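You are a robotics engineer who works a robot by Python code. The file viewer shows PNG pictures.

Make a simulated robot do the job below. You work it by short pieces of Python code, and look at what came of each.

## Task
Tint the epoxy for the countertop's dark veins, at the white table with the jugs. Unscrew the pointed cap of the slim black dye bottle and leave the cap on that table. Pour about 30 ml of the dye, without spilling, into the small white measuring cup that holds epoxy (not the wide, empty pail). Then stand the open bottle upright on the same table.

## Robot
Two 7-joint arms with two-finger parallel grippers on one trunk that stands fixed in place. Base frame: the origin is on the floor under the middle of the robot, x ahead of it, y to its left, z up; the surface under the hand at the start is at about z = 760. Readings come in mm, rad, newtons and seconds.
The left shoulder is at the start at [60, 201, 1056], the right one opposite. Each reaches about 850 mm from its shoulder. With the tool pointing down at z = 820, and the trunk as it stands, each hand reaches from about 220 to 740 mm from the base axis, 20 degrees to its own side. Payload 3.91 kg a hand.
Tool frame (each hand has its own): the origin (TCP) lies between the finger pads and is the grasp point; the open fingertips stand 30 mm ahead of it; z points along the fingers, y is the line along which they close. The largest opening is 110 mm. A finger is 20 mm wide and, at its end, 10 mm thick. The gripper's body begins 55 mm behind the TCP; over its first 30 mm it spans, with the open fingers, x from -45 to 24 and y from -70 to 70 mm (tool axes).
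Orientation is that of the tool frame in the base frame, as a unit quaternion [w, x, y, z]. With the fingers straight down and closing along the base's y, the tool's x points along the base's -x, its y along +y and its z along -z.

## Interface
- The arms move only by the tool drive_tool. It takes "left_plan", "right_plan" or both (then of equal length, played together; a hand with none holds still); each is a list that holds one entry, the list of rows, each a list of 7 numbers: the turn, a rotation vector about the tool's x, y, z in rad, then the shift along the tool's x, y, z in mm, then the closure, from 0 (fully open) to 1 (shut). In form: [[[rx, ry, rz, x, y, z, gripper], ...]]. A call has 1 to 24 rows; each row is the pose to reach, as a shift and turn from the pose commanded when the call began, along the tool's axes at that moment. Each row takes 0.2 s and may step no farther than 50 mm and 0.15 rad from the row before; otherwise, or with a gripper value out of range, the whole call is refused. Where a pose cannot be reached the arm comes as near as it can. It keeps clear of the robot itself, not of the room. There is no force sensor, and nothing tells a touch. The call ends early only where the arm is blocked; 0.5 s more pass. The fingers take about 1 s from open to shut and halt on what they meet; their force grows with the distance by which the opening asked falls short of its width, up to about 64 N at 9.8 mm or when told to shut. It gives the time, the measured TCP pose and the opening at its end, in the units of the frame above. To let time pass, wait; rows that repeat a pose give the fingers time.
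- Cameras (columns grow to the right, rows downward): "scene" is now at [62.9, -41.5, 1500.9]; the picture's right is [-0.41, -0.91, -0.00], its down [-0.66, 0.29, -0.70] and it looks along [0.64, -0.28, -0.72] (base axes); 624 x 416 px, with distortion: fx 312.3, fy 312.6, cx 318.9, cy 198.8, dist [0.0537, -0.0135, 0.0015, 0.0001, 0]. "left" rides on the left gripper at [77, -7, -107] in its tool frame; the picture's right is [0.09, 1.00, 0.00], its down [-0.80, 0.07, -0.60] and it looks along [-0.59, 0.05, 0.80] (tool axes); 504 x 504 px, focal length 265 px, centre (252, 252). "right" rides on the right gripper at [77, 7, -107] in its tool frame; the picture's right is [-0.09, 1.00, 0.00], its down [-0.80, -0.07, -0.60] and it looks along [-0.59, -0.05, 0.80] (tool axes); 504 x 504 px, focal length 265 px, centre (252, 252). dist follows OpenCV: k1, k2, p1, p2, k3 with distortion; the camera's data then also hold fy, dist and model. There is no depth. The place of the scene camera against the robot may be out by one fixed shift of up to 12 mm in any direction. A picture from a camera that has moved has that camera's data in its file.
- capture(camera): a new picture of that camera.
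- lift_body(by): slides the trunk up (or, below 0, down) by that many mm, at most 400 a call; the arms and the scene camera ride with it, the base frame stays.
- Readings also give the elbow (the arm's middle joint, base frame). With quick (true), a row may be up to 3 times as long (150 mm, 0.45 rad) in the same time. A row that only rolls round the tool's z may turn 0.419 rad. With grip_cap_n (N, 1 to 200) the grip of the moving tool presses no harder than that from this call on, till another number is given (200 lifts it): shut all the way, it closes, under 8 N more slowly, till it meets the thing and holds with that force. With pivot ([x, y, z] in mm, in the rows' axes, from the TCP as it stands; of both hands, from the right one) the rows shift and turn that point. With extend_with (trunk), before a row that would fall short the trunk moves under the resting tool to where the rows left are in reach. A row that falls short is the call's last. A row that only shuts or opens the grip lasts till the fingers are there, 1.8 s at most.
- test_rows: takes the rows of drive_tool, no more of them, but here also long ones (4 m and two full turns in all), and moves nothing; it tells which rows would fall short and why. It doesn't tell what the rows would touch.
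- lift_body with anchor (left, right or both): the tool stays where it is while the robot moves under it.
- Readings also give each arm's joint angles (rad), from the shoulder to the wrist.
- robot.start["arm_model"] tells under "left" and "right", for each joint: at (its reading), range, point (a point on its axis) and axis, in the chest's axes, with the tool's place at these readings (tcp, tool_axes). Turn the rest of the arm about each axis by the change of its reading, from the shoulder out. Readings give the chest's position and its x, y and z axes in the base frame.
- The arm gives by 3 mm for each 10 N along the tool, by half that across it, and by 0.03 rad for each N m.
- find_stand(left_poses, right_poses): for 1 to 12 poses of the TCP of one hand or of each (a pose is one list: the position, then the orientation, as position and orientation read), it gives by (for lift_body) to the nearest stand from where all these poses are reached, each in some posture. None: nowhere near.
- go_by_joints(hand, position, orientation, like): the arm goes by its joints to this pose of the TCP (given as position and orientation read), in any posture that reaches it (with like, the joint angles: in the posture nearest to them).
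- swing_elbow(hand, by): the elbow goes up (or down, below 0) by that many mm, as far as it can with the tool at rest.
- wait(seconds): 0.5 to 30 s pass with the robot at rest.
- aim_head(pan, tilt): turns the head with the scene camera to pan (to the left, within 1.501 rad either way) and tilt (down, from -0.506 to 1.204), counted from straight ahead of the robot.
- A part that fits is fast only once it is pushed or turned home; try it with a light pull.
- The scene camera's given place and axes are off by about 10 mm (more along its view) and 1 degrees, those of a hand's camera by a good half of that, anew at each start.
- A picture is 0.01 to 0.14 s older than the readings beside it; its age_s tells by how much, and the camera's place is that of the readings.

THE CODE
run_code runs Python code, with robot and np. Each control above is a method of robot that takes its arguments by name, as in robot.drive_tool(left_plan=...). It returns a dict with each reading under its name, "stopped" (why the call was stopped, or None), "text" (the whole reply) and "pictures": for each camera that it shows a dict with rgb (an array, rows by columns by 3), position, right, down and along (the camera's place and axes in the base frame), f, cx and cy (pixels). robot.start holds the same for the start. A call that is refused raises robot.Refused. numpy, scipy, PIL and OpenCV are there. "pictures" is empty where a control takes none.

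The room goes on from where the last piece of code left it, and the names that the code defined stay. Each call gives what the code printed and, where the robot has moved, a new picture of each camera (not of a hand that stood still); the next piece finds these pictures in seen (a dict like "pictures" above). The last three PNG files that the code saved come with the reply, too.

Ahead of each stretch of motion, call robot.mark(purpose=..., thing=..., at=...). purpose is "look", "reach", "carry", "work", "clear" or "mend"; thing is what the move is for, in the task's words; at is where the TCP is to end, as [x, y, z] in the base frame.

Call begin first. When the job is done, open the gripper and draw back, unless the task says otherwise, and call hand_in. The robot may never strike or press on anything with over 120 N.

Request:
begin()

```text
The code runs in /workdir/runs/start0.
clock: 0.0
left_position: [376.5, 35.7, 1183.9]
left_orientation: [0.0, 0.0, 1.0, 0.0]
left_width: 110.2
left_joint angles: [-0.81, 0.328, -0.136, 1.449, -0.227, 1.592, 0.698]
left_elbow: [135.0, 237.5, 1385.0]
right_position: [368.0, -358.7, 1167.4]
right_orientation: [-0.002, 0.0, 1.0, 0.001]
right_width: 110.0
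right_joint angles: [0.18, -0.007, 0.056, 1.532, -0.346, 1.573, -0.133]
right_elbow: [58.8, -315.1, 1372.8]
trunk travel left (down, up): [-500.0, 90.0]
chest position: [1.5, -0.1, 1054.8]
chest axes: [[1.0, 0.0, -0.0012], [0.0, 1.0, 0.0007], [0.0012, -0.0007, 1.0]]
head pan, tilt: [-0.417, 0.798]
at 0 s; pictures: scene, right, left
```

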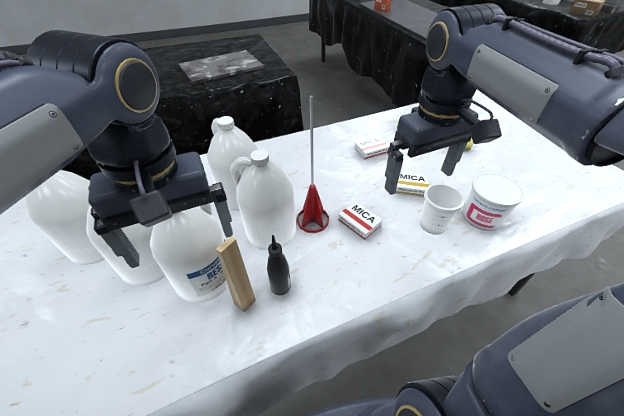

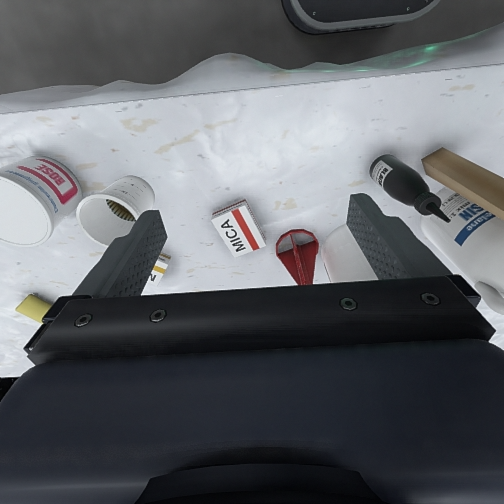

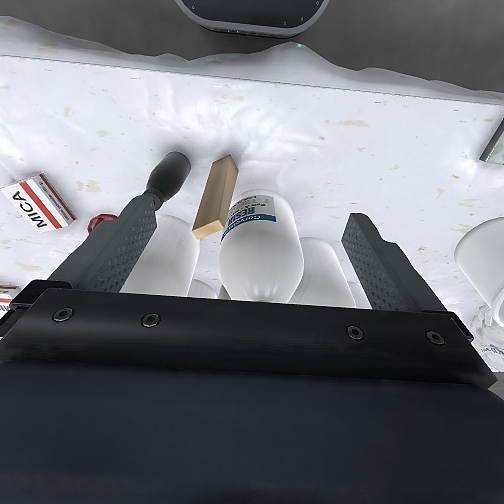

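```python
import numpy as np, cv2
from PIL import Image
S=robot.start
print(S.keys())
for k,v in S['pictures'].items():
    print(k,{a:b for a,b in v.items() if a!='rgb'})
print(S['arm_model'])
def sv(name,rgb,box=None,s=3):
    im=Image.fromarray(np.asarray(rgb).astype(np.uint8))
    if box: im=im.crop(box)
    im=im.resize((im.width*s,im.height*s),Image.BICUBIC); im.save(name)
P=S['pictures']
sv('a.png',P['scene']['rgb'],(140,80,540,340),4)
sv('b.png',P['right']['rgb'],(0,100,504,340),3)
sv('c.png',P['left']['rgb'],(0,100,350,320),4)
```

```text
dict_keys(['stopped', 'text', 'clock', 'left_position', 'left_orientation', 'left_width', 'left_joint angles', 'left_elbow', 'right_position', 'right_orientation', 'right_width', 'right_joint angles', 'right_elbow', 'trunk travel left (down, up)', 'chest position', 'chest axes', 'head pan, tilt', 'pictures', 'arm_model'])
scene {'position': array([  62.9,  -41.5, 1500.9]), 'right': array([-4.059e-01, -9.139e-01, -1.000e-04]), 'down': array([-0.6552,  0.2911, -0.6971]), 'along': array([ 0.6372, -0.2829, -0.7169]), 'f': 312.3, 'cx': 318.9, 'cy': 198.8, 'fy': 312.6, 'dist': array([ 0.0537, -0.0135,  0.0015,  0.0001,  0.    ]), 'model': 'radial', 'age_s': 0.04}
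right {'position': array([ 290.9, -351.3, 1274.2]), 'right': array([ 8.87e-02,  9.96e-01, -1.00e-04]), 'down': array([ 0.8015, -0.0713,  0.5937]), 'along': array([ 0.5914, -0.0528, -0.8046]), 'f': 265.4, 'cx': 252.0, 'cy': 252.0, 'age_s': 0.035}
left {'position': array([ 298. ,   28.2, 1291.6]), 'right': array([-0.0879,  0.9961,  0.0019]), 'down': array([0.8023, 0.0697, 0.5929]), 'along': array([ 0.5905,  0.0537, -0.8053]), 'f': 265.4, 'cx': 252.0, 'cy': 252.0, 'age_s': 0.027}
{'left': {'at': [-0.81036, 0.32777, -0.13614, 1.44827, -0.22707, 1.59104, 0.69743], 'range': [[-2.25147, 2.25147], [-1.46608, 2.05949], [-2.56563, 2.56563], [0.03491, 2.6529], [-2.86234, 2.86234], [-2.00713, 2.00713], [-3.00197, 3.00197]], 'point': [[58.9, 146.8, -151.0], [58.7, 202.1, 0.2], [81.1, 212.9, 98.5], [133.3, 238.0, 327.9], [209.8, 173.9, 330.1], [372.4, 37.7, 334.7], [372.5, 37.6, 264.7]], 'axis': [[-0.0011, 0.3435, 0.9392], [0.7248, 0.6473, -0.2359], [-0.2207, -0.1062, -0.9696], [0.6295, 0.7438, -0.2248], [-0.7664, 0.642, -0.0219], [0.6422, 0.7666, 0.0004], [-0.0014, 0.0007, 1.0]], 'slides': [False, False, False, False, False, False, False], 'tcp': [372.7, 37.5, 129.7], 'tool_axes': [[-1.0, -0.0001, -0.0014], [-0.0001, 1.0, -0.0007], [0.0014, -0.0007, -1.0]]}, 'right': {'at': [0.18029, -0.0075, 0.05637, 1.53188, -0.34645, 1.57184, -0.13212], 'range': [[-2.25147, 2.25147], [-1.46608, 2.05949], [-2.56563, 2.56563], [0.03491, 2.6529], [-2.86234, 2.86234], [-2.00713, 2.00713], [-3.00197, 3.00197]], 'point': [[58.9, -145.6, -150.8], [58.7, -200.7, 0.4], [57.8, -235.3, 95.8], [55.8, -316.0, 318.2], [154.8, -329.1, 318.4], [365.1, -357.1, 319.0], [365.2, -357.1, 249.0]], 'axis': [[0.0011, 0.3423, -0.9396], [0.1789, 0.9244, 0.3369], [-0.0085, -0.341, 0.94], [0.1231, 0.9325, 0.3394], [0.9913, -0.1318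, 0.0026], [0.1318, 0.9913, -0.0002], [0.0015, -0.0004, -1.0]], 'slides': [False, False, False, False, False, False, False], 'tcp': [365.4, -357.2, 114.0], 'tool_axes': [[-1.0, 0.0, -0.0015], [0.0, 1.0, -0.0004], [0.0015, -0.0004, -1.0]]}}
at 0 s; pictures: a.png, b.png, c.png
```

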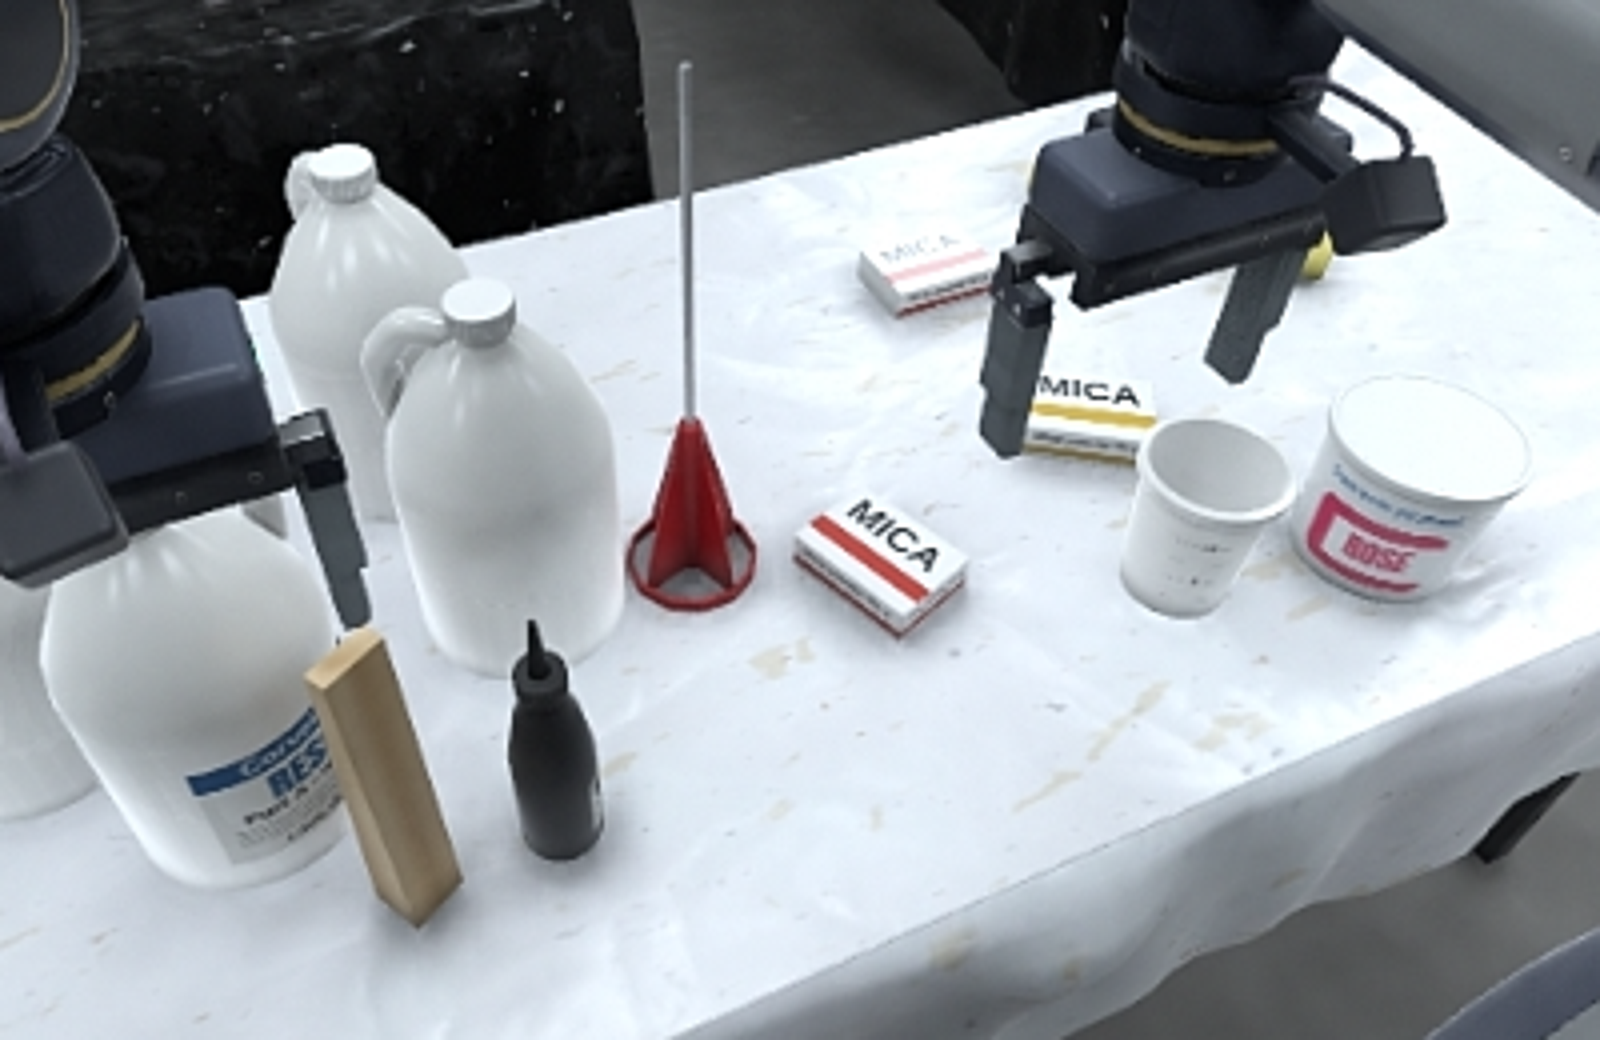

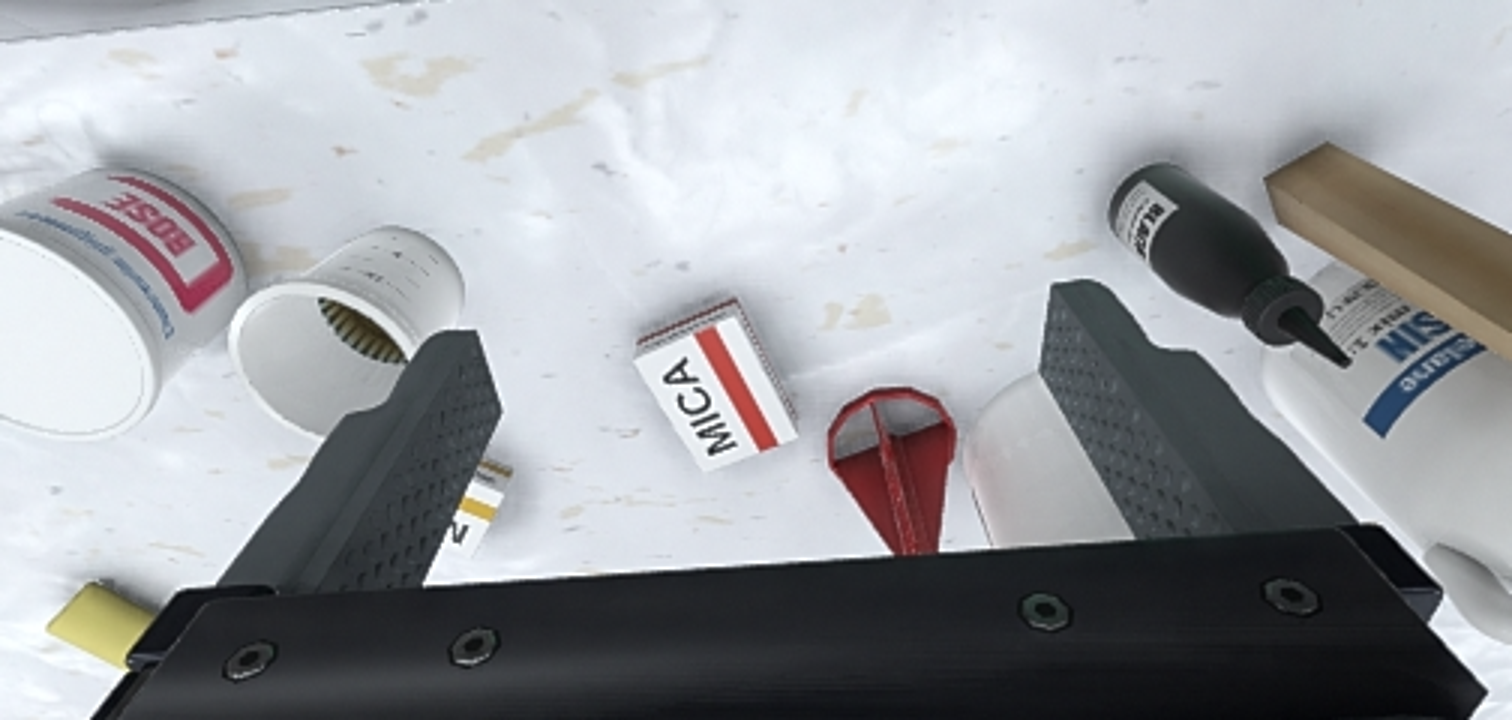

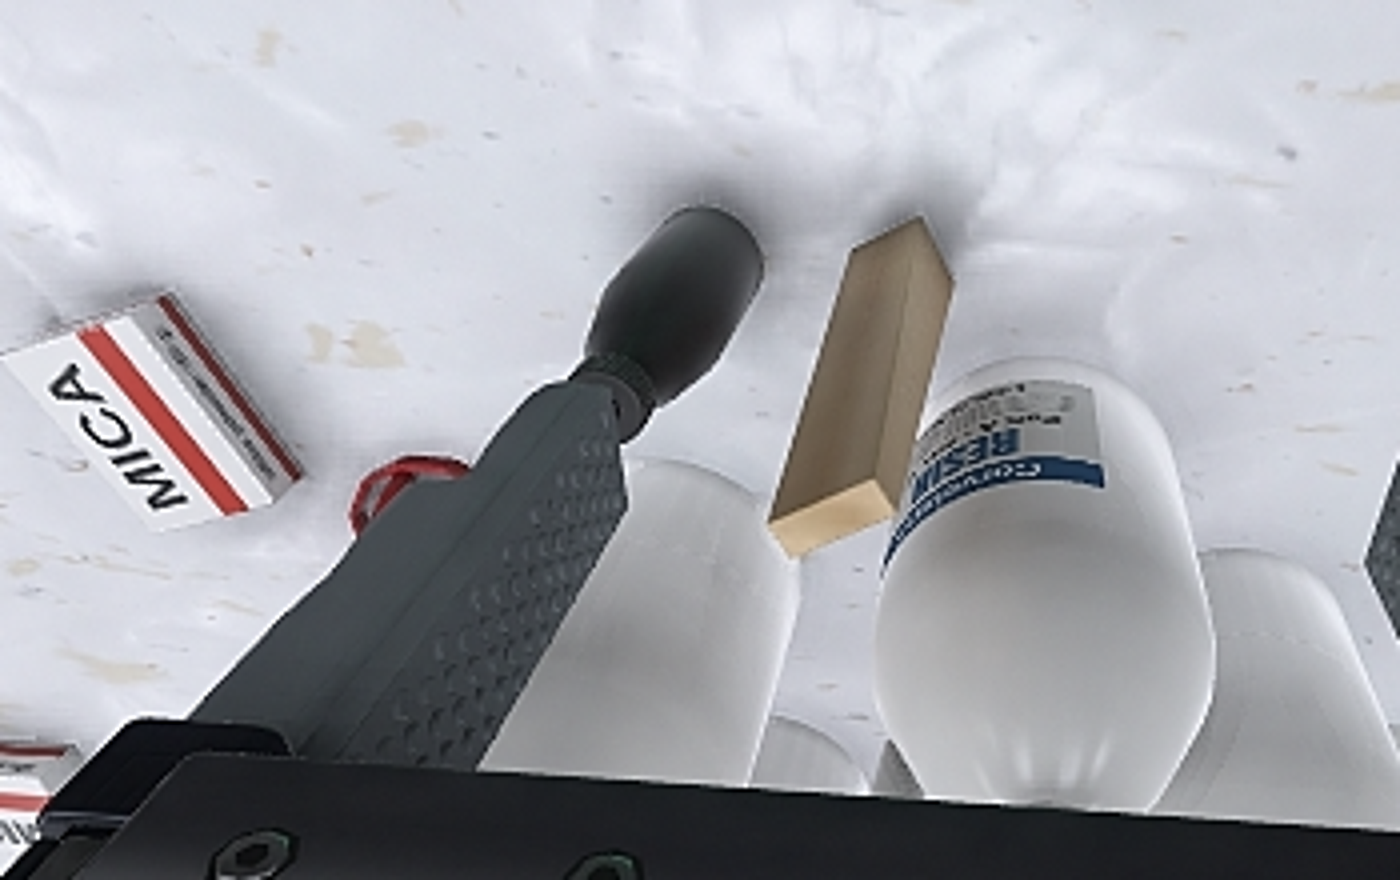

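```python
from scipy.spatial.transform import Rotation as Rot
def ray(c,u,v):
    fy=c.get('fy',c['f'])
    if 'dist' in c:
        K=np.array([[c['f'],0,c['cx']],[0,fy,c['cy']],[0,0,1.]])
        x,y=cv2.undistortPoints(np.array([[[u,v]]],float),K,np.array(c['dist'],float))[0,0]
    else: x,y=(u-c['cx'])/c['f'],(v-c['cy'])/fy
    d=np.array(c['right'])*x+np.array(c['down'])*y+np.array(c['along'])
    return np.array(c['position'],float),d/np.linalg.norm(d)
def proj(c,p):
    p=np.atleast_2d(p)-np.array(c['position'])
    x=p@np.array(c['right'])/(p@np.array(c['along'])); y=p@np.array(c['down'])/(p@np.array(c['along']))
    if 'dist' in c:
        k1,k2,p1,p2,k3=c['dist']; r2=x*x+y*y; f=1+k1*r2+k2*r2**2+k3*r2**3
        x,y=x*f+2*p1*x*y+p2*(r2+2*x*x), y*f+p1*(r2+2*y*y)+2*p2*x*y
    return np.stack([c['cx']+c['f']*x,c['cy']+c.get('fy',c['f'])*y],-1)
def onz(c,u,v,z):
    o,d=ray(c,u,v); return o+d*(z-o[2])/d[2]
def tri(*obs):
    A=np.zeros((3,3));b=np.zeros(3);rs=[]
    for c,u,v in obs:
        o,d=ray(c,u,v);M=np.eye(3)-np.outer(d,d);A+=M;b+=M@o;rs.append((o,M))
    p=np.linalg.solve(A,b)
    return p.round(1),[round(float(np.linalg.norm(M@(p-o))),1) for o,M in rs]
sc,rc,lc=P['scene'],P['right'],P['left']
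def a(x,y): return (sc,140+x/4-.5,80+y/4-.5)
def b(x,y): return (rc,x/3-.5,100+y/3-.5)
def c_(x,y): return (lc,x/4-.5,100+y/4-.5)
print('tip',tri(a(532,620),b(1347,363)))
print('captop',tri(a(540,672),b(1288,316)))
print('block base corner near',tri(a(418,926),b(1330,143),c_(921,215)))
print('block base corner right',tri(a(463,880),b(1264,179),c_(851,252)))
print('block top',tri(a(325,690),c_(879,480)),tri(a(381,637),c_(769,521)),tri(a(306,675),c_(895,515)),tri(a(364,625),c_(792,558)))
print('mica',tri(a(901,613),b(637,357)),tri(a(795,537),b(798,437),c_(275,505)), tri(a(902,638),b(738,297),c_(175,292)))
print('stain',tri(a(775,662),b(868,313),c_(372,345)))
print('stain2',tri(a(876,820),b(855,102),c_(268,47)))
for z in (850,860,870,880):
    print(z,'cup rim',onz(*a(1216,468),z),onz(*b(325,363),z))
print('bottle base', onz(*a(563,830),760),onz(*b(1160,213),760),onz(*c_(707,258),760))
print('table edge',onz(*a(700,1030),760),onz(*a(1590,640),760),onz(rc,0,113,760),onz(rc,500,62,760),onz(lc,0,55,760),onz(lc,500,103,760))
```

```text
tip (array([ 478.5, -116.8,  975.4]), [3.6, 3.6])
captop (array([ 479.7, -116.2,  927.8]), [4.1, 4.1])
block base corner near (array([456.8,  -6. , 750.5]), [7.3, 4.9, 4.8])
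block base corner right (array([477.4, -39.9, 747.8]), [7.6, 4.9, 3.8])
block top (array([503.6,  -5. , 935.6]), [2.2, 2.2]) (array([511.7, -42. , 955.3]), [0.2, 0.2]) (array([518.8,   1.9, 934.6]), [1.5, 1.5]) (array([535.3, -35.8, 942.5]), [0.8, 0.8])
mica (array([ 697.7, -520.1,  515.4]), [4.2, 4.2]) (array([ 633.5, -353.8,  777.5]), [9.2, 5.4, 3.9]) (array([ 529.8, -390.8,  746.8]), [8.2, 6.0, 3.0])
stain (array([ 551.6, -297.3,  743.7]), [7.7, 5.9, 2.6])
stain2 (array([ 407.7, -304.2,  744.7]), [5.9, 4.9, 1.1])
850 cup rim [ 503.27603452 -633.01499723  850.        ] [ 508.13059426 -635.08369138  850.        ]
860 cup rim [ 496.51038643 -623.9273494   860.        ] [ 503.00964673 -628.39383538  860.        ]
870 cup rim [ 489.74473833 -614.83970157  870.        ] [ 497.8886992  -621.70397939  870.        ]
880 cup rim [ 482.97909024 -605.75205374  880.        ] [ 492.76775167 -615.01412339  880.        ]
bottle base [ 471.72414018 -113.61852279  760.        ] [ 494.14498893 -105.08028721  760.        ] [ 483.37805899 -106.34799385  760.        ]
table edge [ 321.51277351 -145.17827597  760.        ] [ 318.05374139 -841.82690762  760.        ] [ 331.19092349 -794.38058826  760.        ] [332.91934436  37.13142128 760.        ] [ 331.43134013 -374.0991962   760.        ] [325.10336239 470.43892679 760.        ]
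at 0 s; pictures: none, as the robot has not moved
```

```python
def ortho(c,z,x0=300,x1=750,y0=-850,y1=350,res=1.0):
    xs=np.arange(x1,x0,-res);ys=np.arange(y1,y0,-res)
    X,Y=np.meshgrid(xs,ys,indexing='ij')
    uv=proj(c,np.stack([X.ravel(),Y.ravel(),np.full(X.size,z)],1)).astype(np.float32)
    return cv2.remap(np.asarray(c['rgb']).astype(np.uint8),uv[:,0].reshape(X.shape),uv[:,1].reshape(X.shape),cv2.INTER_CUBIC)
os_=[ortho(c,760) for c in (sc,rc,lc)]
im=np.vstack(os_).astype(float)
im=np.clip((im-110)*255/145,0,255).astype(np.uint8)
Image.fromarray(im).save('a.png')
sv('b.png',rc['rgb'],(350,135,470,240),10)
sv('c.png',rc['rgb'],(60,160,180,260),10)
```

```text
at 0 s; pictures: a.png, b.png, c.png
```

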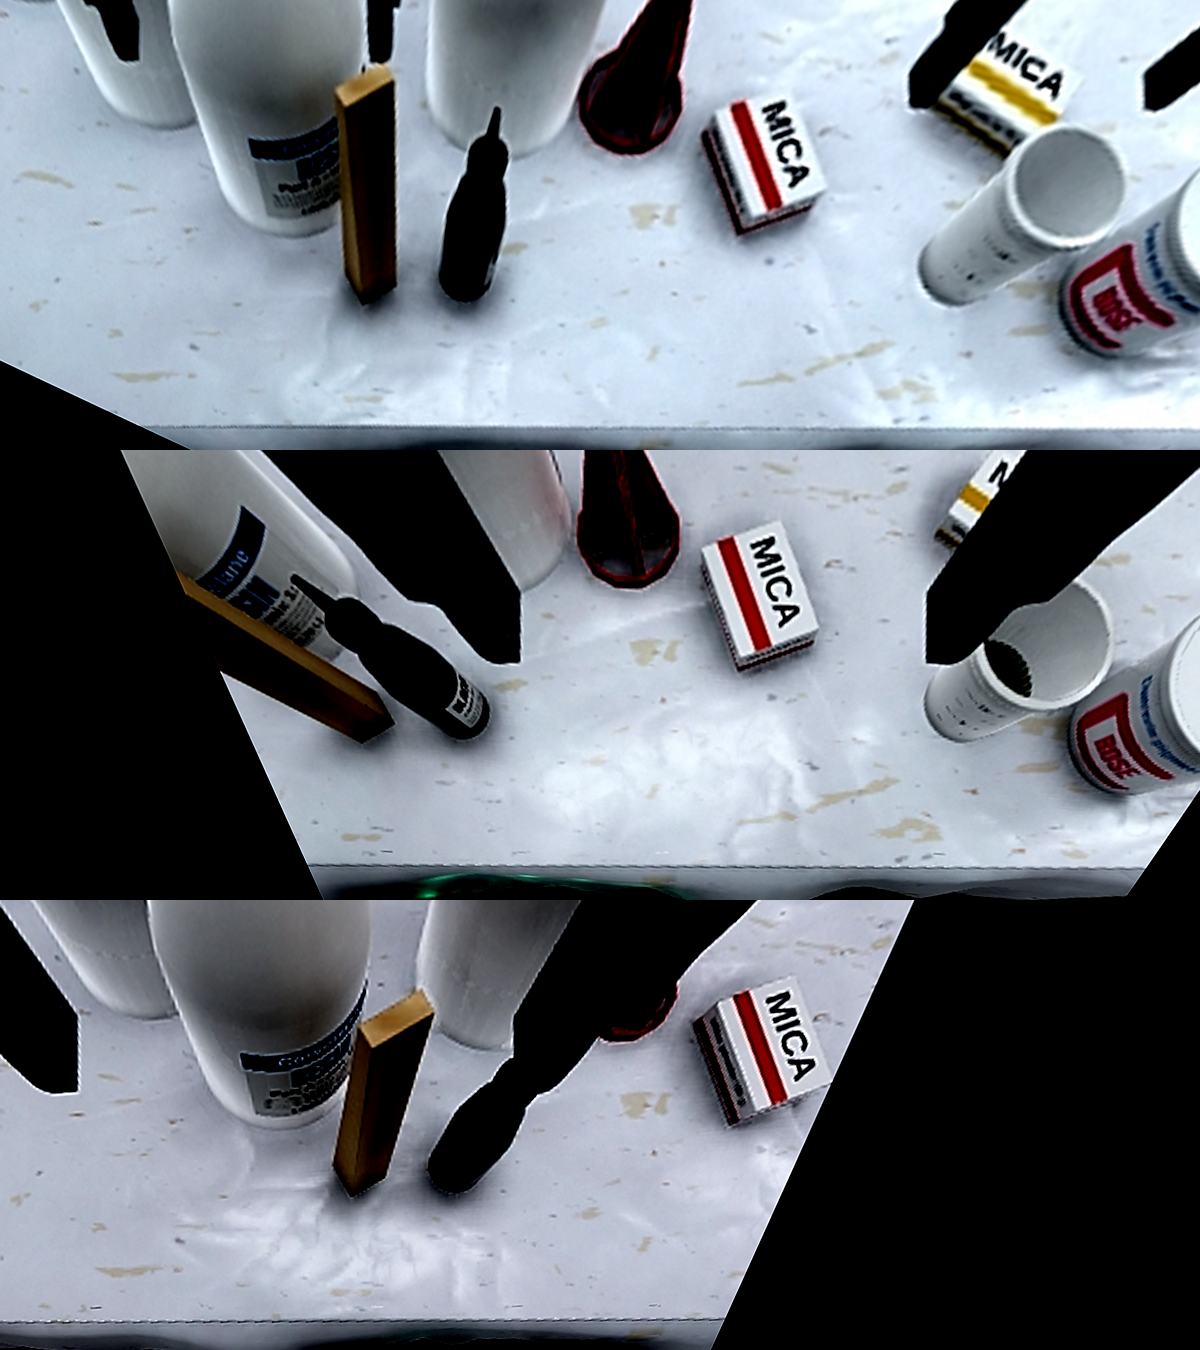

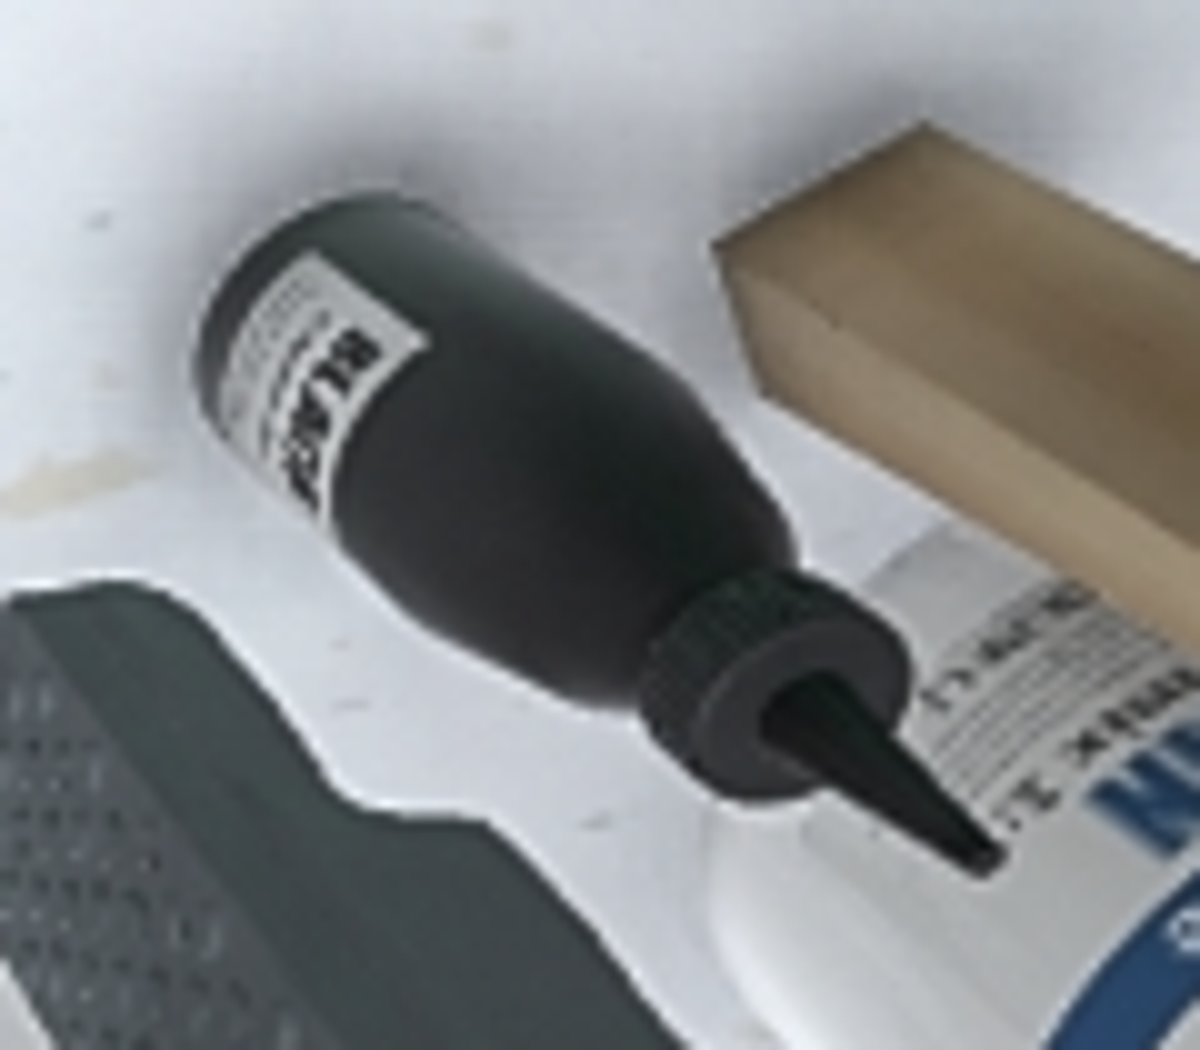

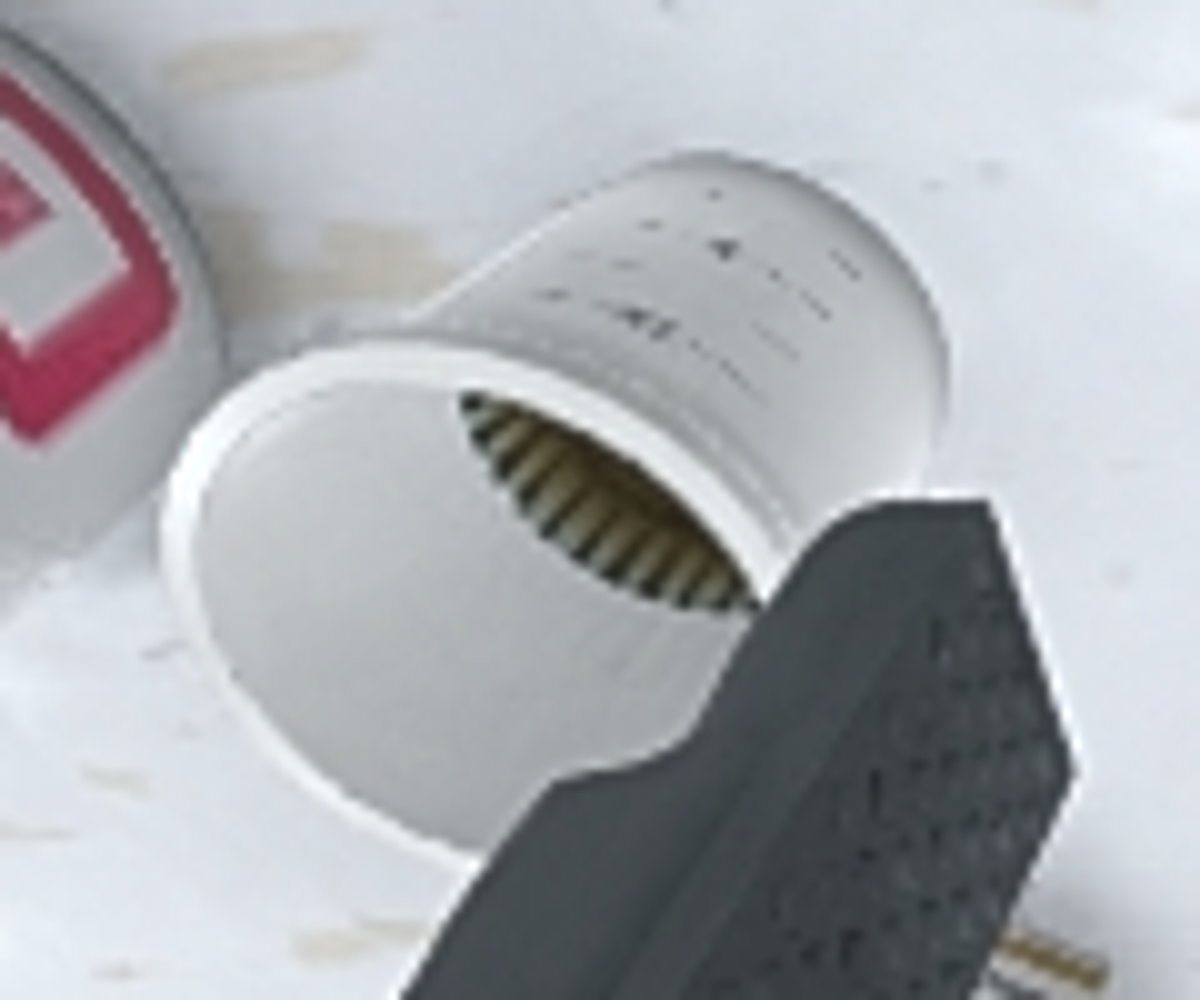

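```python
from scipy.optimize import least_squares
def feat(img):
    f=img.astype(np.float32); g=f[...,2]*1.0+0.5*(f[...,2]-f[...,0])
    return cv2.GaussianBlur(g,(0,0),1.5)-cv2.GaussianBlur(g,(0,0),8)
F=[feat(o) for o in os_]
def match(Fa,Fb,x,y,h=18,s=22):
    if y-h-s<0 or x-h-s<0 or y+h+s>=Fa.shape[0] or x+h+s>=Fa.shape[1]: return None
    t=Fa[y-h:y+h+1,x-h:x+h+1]; w=Fb[y-h-s:y+h+s+1,x-h-s:x+h+s+1]
    r=cv2.matchTemplate(w,t,cv2.TM_CCOEFF_NORMED); _,m,_,(i,j)=cv2.minMaxLoc(r)
    if m<0.7 or i in(0,2*s) or j in (0,2*s): return None
    dx=(r[j,i-1]-r[j,i+1])/(2*(r[j,i-1]-2*r[j,i]+r[j,i+1])); dy=(r[j-1,i]-r[j+1,i])/(2*(r[j-1,i]-2*r[j,i]+r[j+1,i]))
    return x+i-s+dx,y+j-s+dy,m
pts=[(45,178),(145,377),(108,332),(655,215),(515,248),(652,354),(765,381),(855,355),(905,388),(1030,302),(1030,330),(770,262),(598,318),(622,262),(868,298),(700,270),(45,250),(25,305),(855,45),(820,42),(545,305),(145,298)]
tracks=[]
def o2w(x,y): return np.array([750-y,350-x,760.])
for x,y in pts:
    t={0:proj(sc,o2w(x,y))[0]}; s=[]
    for k,c in ((1,rc),(2,lc)):
        m=match(F[0],F[k],x,y)
        if m: t[k]=proj(c,o2w(m[0],m[1]))[0]; s.append((k,round(m[0]-x,1),round(m[1]-y,1),round(m[2],2)))
    print(x,y,s)
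    if len(t)>1: tracks.append((t,True,o2w(x,y)))
```

```text
45 178 []
145 377 [(2, np.float32(-14.5), np.float32(-5.6), 0.99)]
108 332 [(2, np.float32(-16.4), np.float32(-6.2), 0.98)]
655 215 [(1, np.float32(0.7), np.float32(-14.5), 0.98), (2, np.float32(-8.3), np.float32(-11.6), 0.97)]
515 248 [(2, np.float32(19.2), np.float32(-16.6), 0.85)]
652 354 [(1, np.float32(-0.2), np.float32(-12.0), 0.95), (2, np.float32(-8.5), np.float32(-9.2), 0.95)]
765 381 [(1, np.float32(2.7), np.float32(-12.2), 0.91)]
855 355 [(1, np.float32(4.3), np.float32(-12.8), 0.94)]
905 388 [(1, np.float32(3.2), np.float32(-12.1), 0.95)]
1030 302 [(1, np.float32(8.4), np.float32(-14.1), 0.95)]
1030 330 [(1, np.float32(7.0), np.float32(-13.1), 0.98)]
770 262 [(1, np.float32(2.5), np.float32(-14.1), 0.89)]
598 318 [(1, np.float32(-1.1), np.float32(-11.9), 0.88), (2, np.float32(-8.4), np.float32(-9.8), 0.97)]
622 262 [(2, np.float32(-7.9), np.float32(-10.2), 0.8)]
868 298 [(1, np.float32(2.8), np.float32(-12.1), 0.74)]
700 270 []
45 250 []
25 305 []
855 45 [(1, np.float32(7.1), np.float32(-19.4), 0.86), (2, np.float32(-6.9), np.float32(-14.5), 0.82)]
820 42 [(1, np.float32(3.6), np.float32(-19.0), 0.79), (2, np.float32(12.5), np.float32(-10.9), 0.78)]
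545 305 [(2, np.float32(-8.7), np.float32(-9.0), 0.71)]
145 298 [(2, np.float32(-15.3), np.float32(-7.0), 0.7)]
at 0 s; pictures: none, as the robot has not moved
```

```python
def corr(c,p):
    R=Rot.from_rotvec(p[3:6]).as_matrix(); d=dict(c)
    d['position']=np.array(c['position'])+p[:3]
    for k in('right','down','along'): d[k]=R@np.array(c[k])
    return d
def uv(t): return np.array(t[1:])
tr=list(tracks)
tr.append(({0:uv(a(532,621)),1:np.array([350+98.8-.5,135+86.0-.5])},False,np.array([478,-116,975.])))
tr.append(({0:uv(a(418,926)),1:uv(b(1328,142)),2:uv(c_(921,215))},True,np.array([456,-6,760.])))
tr.append(({0:uv(a(463,880)),1:uv(b(1264,179)),2:uv(c_(851,252))},True,np.array([477,-40,760.])))
for p,q in (((325,690),(879,480)),((381,637),(769,521)),((306,675),(895,515)),((364,625),(792,558))):
    tr.append(({0:uv(a(*p)),2:uv(c_(*q))},False,np.array([510,-20,945.])))
def res(x):
    cs=[corr(c,x[6*i:6*i+6]) for i,c in enumerate((sc,rc,lc))]
    r=[x[0:3]/8,x[3:6]/.011,x[6:9]/3.5,x[9:12]/.006,x[12:15]/3.5,x[15:18]/.006,[(x[18]-760)/4]]
    for j,(t,flat,_) in enumerate(tr):
        p=x[19+3*j:22+3*j]
        for k,u in t.items():
            e=(proj(cs[k],p)[0]-u)/.4; r.append(e/(1+(e@e)/4)**.4)
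        if flat: r.append([(p[2]-x[18])/.3])
    return np.concatenate(r)
x0=np.concatenate([np.zeros(18),[760]]+[t[2] for t in tr])
s=least_squares(res,x0,x_scale=np.r_[[1,1,1,.002,.002,.002]*3,np.ones(len(x0)-18)])
x=s.x;np.set_printoptions(suppress=True,precision=3,linewidth=150)
print(x[:18].reshape(3,6),x[18]);print(x[19:].reshape(-1,3)[-7:])
CS=[corr(c,x[6*i:6*i+6]) for i,c in enumerate((sc,rc,lc))]; scorr=x[:6].copy()
sc2,rc2,lc2=CS
def circ(cx,cy,z,r,n=80):
    t=np.linspace(0,2*np.pi,n); return np.stack([cx+r*np.cos(t),cy+r*np.sin(t),np.full(n,z)],1)
def overlay(name,c,curves,box,s,gain=None):
    rgb=np.asarray(c['rgb']).astype(np.uint8)
    if gain: rgb=(255*(rgb/255.)**gain).astype(np.uint8)
    im=np.array(Image.fromarray(rgb).crop(box).resize(((box[2]-box[0])*s,(box[3]-box[1])*s),Image.BICUBIC))
    cols=[(255,0,0),(0,200,0),(0,80,255),(255,160,0),(255,0,255),(0,200,200)]
    for i,cv in enumerate(curves):
        q=(proj(c,cv)+.5-np.array(box[:2]))*s
        cv2.polylines(im,[np.round(q*16).astype(np.int32)],False,cols[i%6],1,cv2.LINE_AA,4)
    if name: Image.fromarray(im).save(name)
    return im
print('cup',tri((sc2,*a(1216,468)[1:]),(rc2,*b(325,363)[1:])))
print('captop',tri((sc2,*a(540,672)[1:]),(rc2,350+80.7-.5,135+70.9-.5)))
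for z in (1030,1050,1070): print('jug cap',onz(sc2,*a(478,297)[1:],z),'rod',onz(sc2,*a(685,63)[1:],z+50))
print('mixer',onz(sc2,*a(692,565)[1:],765),'jug',onz(sc2,*a(520,600)[1:],760),'resin',onz(sc2,*a(240,800)[1:],760),'pail',onz(sc2,*a(1428,438)[1:],870),onz(sc2,*a(1375,545)[1:],760))
```

```text
[[-2.564  6.977  5.273 -0.003 -0.01   0.003]
 [ 0.019  0.492  0.907  0.004  0.004  0.003]
 [ 0.472 -1.828 -2.022 -0.006 -0.002 -0.003]] 760.1379078592433
[[ 482.192 -111.31   975.187]
 [ 455.293   -6.262  760.143]
 [ 475.093  -39.677  760.142]
 [ 469.847   -2.349  992.333]
 [ 479.306  -34.984 1006.465]
 [ 479.082    3.629  997.471]
 [ 496.644  -29.32  1000.155]]
cup (array([ 492.7, -609.2,  881.6]), [2.5, 2.5])
captop (array([ 482.3, -110.7,  931.2]), [0.1, 0.1])
jug cap [ 698.617 -151.159 1030.   ] rod [ 836.377 -350.157 1080.   ]
jug cap [ 671.808 -146.26  1050.   ] rod [ 799.958 -335.344 1100.   ]
jug cap [ 644.999 -141.361 1070.   ] rod [ 763.539 -320.532 1120.   ]
mixer [ 653.497 -272.653  765.   ] jug [ 678.395 -140.182  760.   ] resin [590.615  79.934 760.   ] pail [ 466.585 -777.557  870.   ] [ 460.759 -775.332  760.   ]
at 0 s; pictures: none, as the robot has not moved
```

```python
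bx,by=482.3,-111
prof=[(762,25),(860,26),(900,20),(914,17.5),(931,17.5),(931,6.5),(975,2.5)]
cur=[circ(bx,by,z,r) for z,r in prof]
i1=overlay(None,rc2,cur,(360,140,460,230),8,0.6);i2=overlay(None,sc2,cur,(250,220,310,310),8,0.6);i3=overlay(None,lc2,cur,(135,135,200,225),8,0.6)
Image.fromarray(np.hstack([i1,i2,i3])).save('a.png')
cur=[circ(492,-609,881,48),circ(492,-609,881,43),circ(492,-609,761,37),circ(492,-609,805,38)]
i1=overlay(None,rc2,cur,(65,165,165,255),8,1.8);i2=overlay(None,sc2,cur,(405,165,485,255),8,1.8)
Image.fromarray(np.hstack([i1,i2])).save('b.png')
```

```text
at 0 s; pictures: a.png, b.png
```

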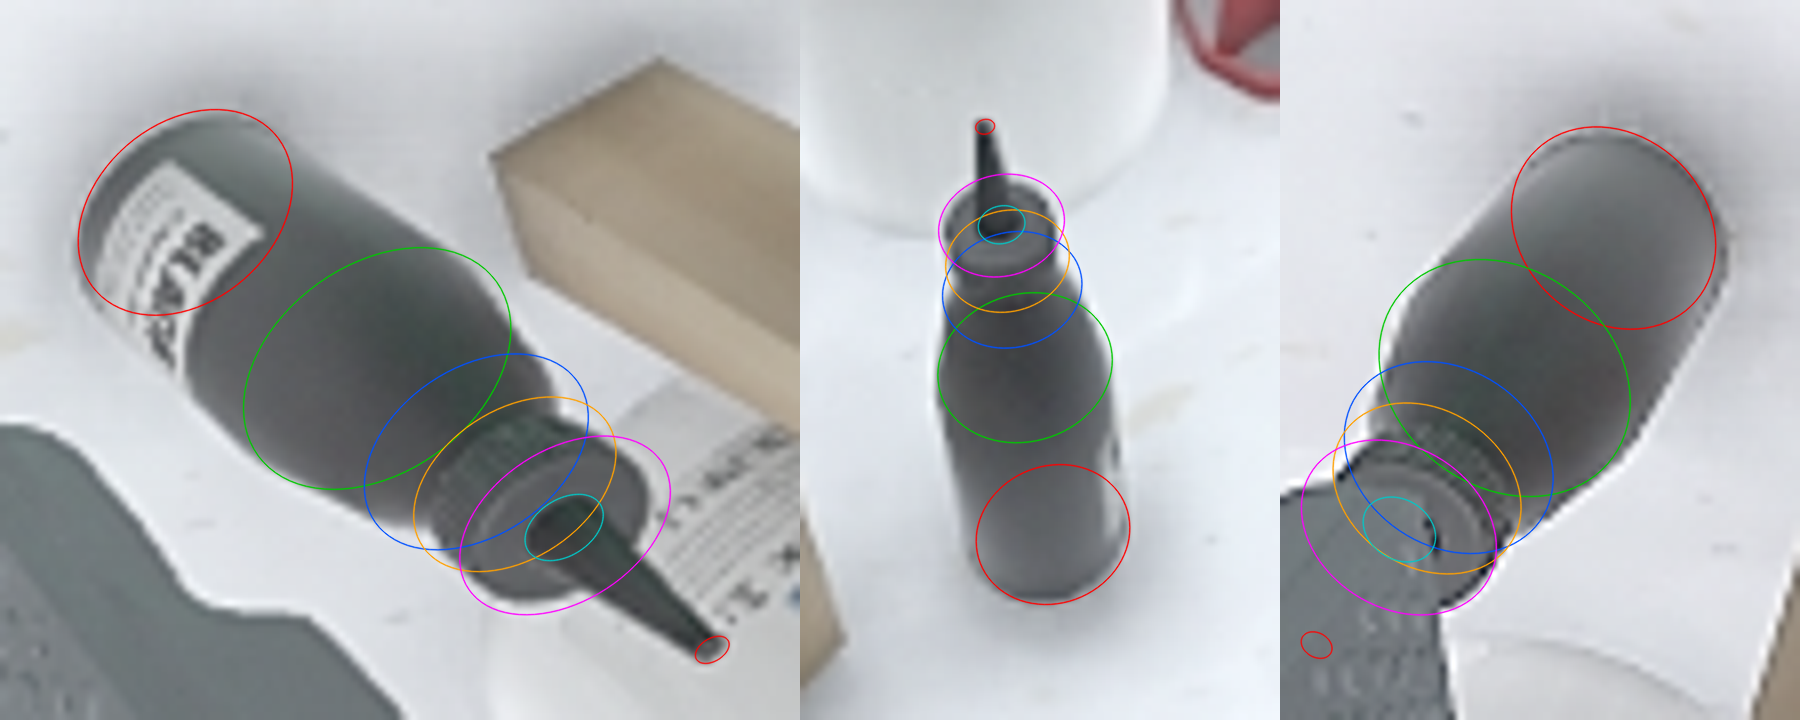

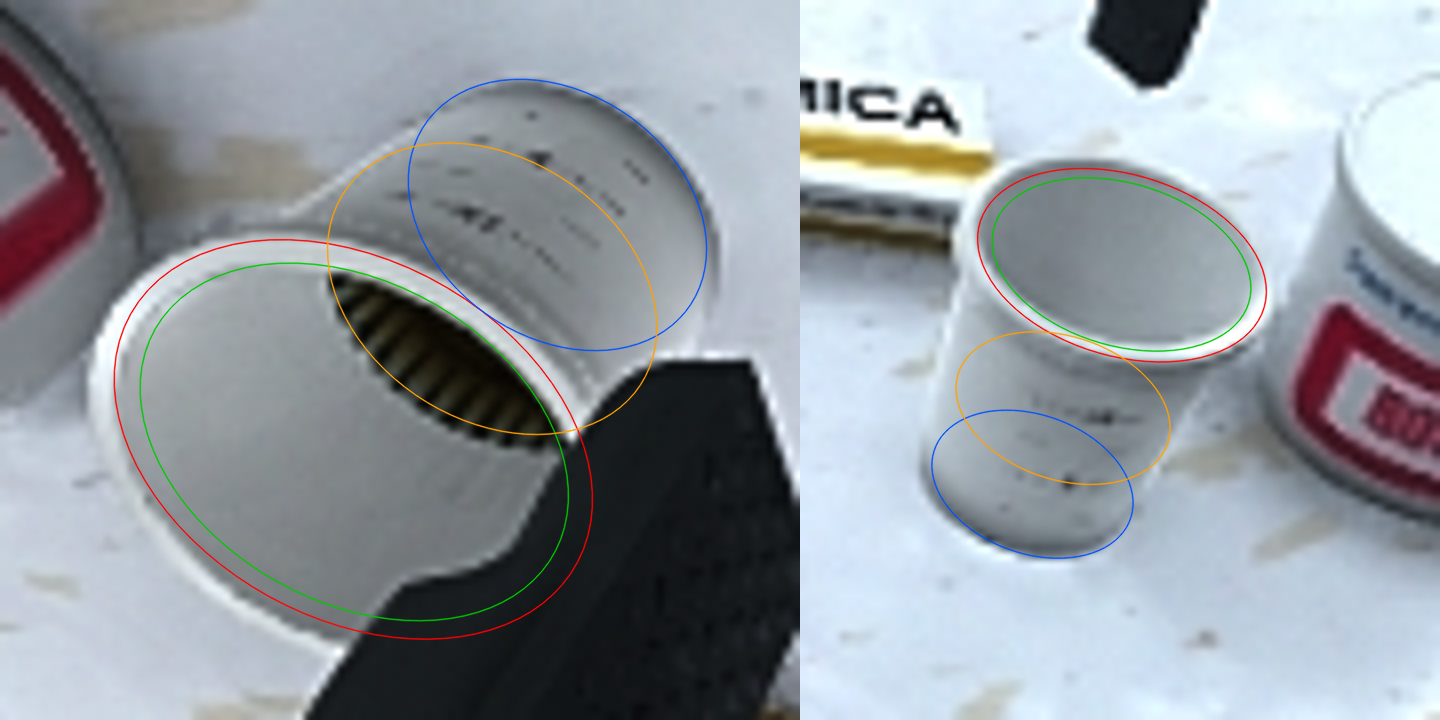

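```python
AM=S['arm_model']
def q2R(q): return Rot.from_quat([q[1],q[2],q[3],q[0]]).as_matrix()
def R2q(R):
    q=Rot.from_matrix(R).as_quat(); return [float(q[3]),float(q[0]),float(q[1]),float(q[2])]
CH=np.array(S['chest position']);CA=np.array(S['chest axes']).T
def fk(h,q,full=False):
    m=AM[h];R=np.eye(3);t=np.zeros(3);pts=[]
    for i in range(7):
        p=np.array(m['point'][i]);ax=np.array(m['axis'][i]);ax=ax/np.linalg.norm(ax)
        pts.append(R@p+t)
        Ri=Rot.from_rotvec(ax*(q[i]-m['at'][i])).as_matrix()
        t=R@(p-Ri@p)+t;R=R@Ri
    p=CA@(R@np.array(m['tcp'])+t)+CH;Rt=CA@R@np.array(m['tool_axes']).T
    if full: return p,Rt,np.array(pts)@CA.T+CH
    return p,Rt
def ik(h,p,R,q0,w=0.5):
    rg=np.array(AM[h]['range']);q0=np.clip(q0,rg[:,0]+.021,rg[:,1]-.021)
    def r(q):
        pp,RR=fk(h,q);return np.r_[pp-p,200*Rot.from_matrix(R.T@RR).as_rotvec(),w*(q-q0)]
    s=least_squares(r,q0,bounds=(rg[:,0]+.02,rg[:,1]-.02));return s.x,np.linalg.norm(s.fun[:6])
def Rside(psi,pitch=0):
    ps=np.radians(psi);pt=np.radians(pitch)
    z=np.array([np.cos(ps)*np.cos(pt),np.sin(ps)*np.cos(pt),-np.sin(pt)]);y=np.array([np.sin(ps),-np.cos(ps),0]);return np.stack([np.cross(y,z),y,z],1)
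def Rtip(phi,th):
    ph=np.radians(phi);return Rot.from_rotvec(np.radians(th)*np.array([-np.sin(ph),np.cos(ph),0])).as_matrix()
rng=np.random.default_rng(0)
rg=np.array(AM['right']['range'])
def sols(h,p,R,n=25):
    out=[];rg=np.array(AM[h]['range'])
    for i in range(n):
        q,e=ik(h,p,R,rng.uniform(rg[:,0],rg[:,1])*.7)
        if e<1: out.append(q)
    out.sort(key=lambda q:fk(h,q,True)[2][3][2])
    for q in out: print(q.round(2),fk(h,q,True)[2][3].round())
print(fk('right',S['right_joint angles']))
print('grasp');sols('right',np.array([482,-110,845.]),Rside(25))
R=Rtip(-65,85)@Rside(-20);p=np.array([494,-608,925.])-80*R[:,0]
print('pour');sols('right',p,R)
```

```text
(array([ 366.862, -357.223, 1167.912]), array([[-1.   , -0.001, -0.001],
       [-0.001,  1.   ,  0.001],
       [ 0.001,  0.001, -1.   ]]))
grasp
[ 1.46  2.04  1.03  2.13 -0.66 -0.43  1.29] [  92. -430.  809.]
[ 1.46  2.04  1.03  2.13 -0.66 -0.43  1.29] [  92. -430.  809.]
[ 1.09  1.58  0.73  2.13 -0.94 -0.91  2.  ] [ 217. -480.  948.]
[ 1.    1.51  0.66  2.13  2.21  1.01 -1.05] [ 243. -474.  977.]
[ 0.92  1.46  0.59  2.13 -0.92 -1.09  2.16] [ 263. -466.  999.]
[ 0.88  1.43  0.55  2.13 -0.91 -1.14  2.2 ] [ 273. -459. 1012.]
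[ 0.83  1.4   0.51  2.13  2.24  1.18 -0.9 ] [ 285. -451. 1025.]
[ 0.83  1.4   0.5   2.13  2.24  1.19 -0.9 ] [ 286. -451. 1025.]
[-0.79  1.87 -0.95  2.13  0.35 -1.88 -2.28] [ 288.   48. 1038.]
[ 0.72  1.35  0.41  2.13 -0.87 -1.28  2.33] [ 308. -431. 1051.]
[-0.59  1.65 -0.79  2.13  0.08 -1.95 -2.61] [ 340.  -16. 1095.]
[ 0.45  1.27  0.15  2.13  2.38  1.5  -0.6 ] [ 351. -366. 1101.]
[-0.52  1.58 -0.73  2.13 -0.02 -1.96 -2.73] [ 354.  -43. 1110.]
[-0.35  1.45 -0.58  2.13 -0.22 -1.93 -2.98] [ 376. -108. 1134.]
[-0.35  1.45 -0.58  2.13 -0.22 -1.93 -2.98] [ 376. -108. 1134.]
[-0.35  1.45 -0.58  2.13 -0.22 -1.93 -2.98] [ 376. -108. 1134.]
[ 0.04  1.28 -0.22  2.13  2.6   1.76 -0.27] [ 384. -246. 1140.]
pour
[ 1.34  1.88  2.55  1.54  1.16 -1.74  0.81] [ 133. -459.  850.]
[-1.47 -1.45 -1.26  1.54 -1.4   1.16 -2.27] [  28. -529.  980.]
[ 1.68  1.41  1.84  1.54  1.78 -1.12  0.87] [  24. -531.  992.]
[-1.45 -1.38 -1.33  1.54 -1.32  1.08 -2.28] [  22. -533. 1003.]
[ 1.71  1.11  1.51  1.54  2.2  -0.81  0.7 ] [  18. -534. 1095.]
[ 1.71  1.05  1.45  1.54  2.29 -0.77  0.65] [  21. -531. 1114.]
[ 1.7   1.03  1.43  1.54 -0.82  0.75 -2.51] [  22. -530. 1119.]
[-1.45 -0.99 -1.76  1.54 -0.74  0.72 -2.55] [  25. -528. 1132.]
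[ 1.68  0.93  1.3   1.54  2.52 -0.68  0.51] [  31. -524. 1151.]
[ 1.64  0.85  1.18  1.54  2.72 -0.63  0.37] [  42. -515. 1177.]
[ 1.63  0.83  1.15  1.54 -0.38  0.62 -2.8 ] [  45. -513. 1183.]
[ 1.57  0.75  0.99  1.54 -0.13  0.6  -2.98] [  61. -502. 1209.]
[-1.75 -0.62 -2.46  1.54 -2.84 -0.61 -0.15] [  95. -478. 1246.]
[1.39 0.62 0.67 1.54 0.31 0.61 2.98] [  96. -477. 1247.]
[ 0.25  0.83 -1.14  1.54 -1.61 -1.29 -0.76] [ 302. -336. 1249.]
[ 0.27  0.8  -1.09  1.54 -1.64 -1.25 -0.76] [ 293. -342. 1255.]
[ 0.32  0.73 -0.96  1.54  1.42  1.18  2.4 ] [ 275. -355. 1266.]
[ 0.34  0.72 -0.93  1.54  1.4   1.15  2.4 ] [ 269. -358. 1269.]
[ 0.46  0.63 -0.71  1.54 -1.87 -1.04 -0.71] [ 239. -378. 1280.]
[ 0.88  0.54 -0.08  1.54  0.91  0.8   2.59] [ 170. -426. 1282.]
[ 0.53  0.61 -0.61  1.54 -1.93 -0.99 -0.69] [ 227. -387. 1283.]
[ 0.54  0.6  -0.58  1.54  1.2   0.98  2.46] [ 224. -389. 1283.]
[ 0.83  0.54 -0.15  1.54 -2.19 -0.82 -0.58] [ 177. -421. 1283.]
[ 0.75  0.55 -0.27  1.54 -2.12 -0.86 -0.61] [ 189. -413. 1285.]
[ 0.68  0.56 -0.38  1.54 -2.06 -0.9  -0.64] [ 200. -405. 1285.]
at 0 s; pictures: none, as the robot has not moved
```

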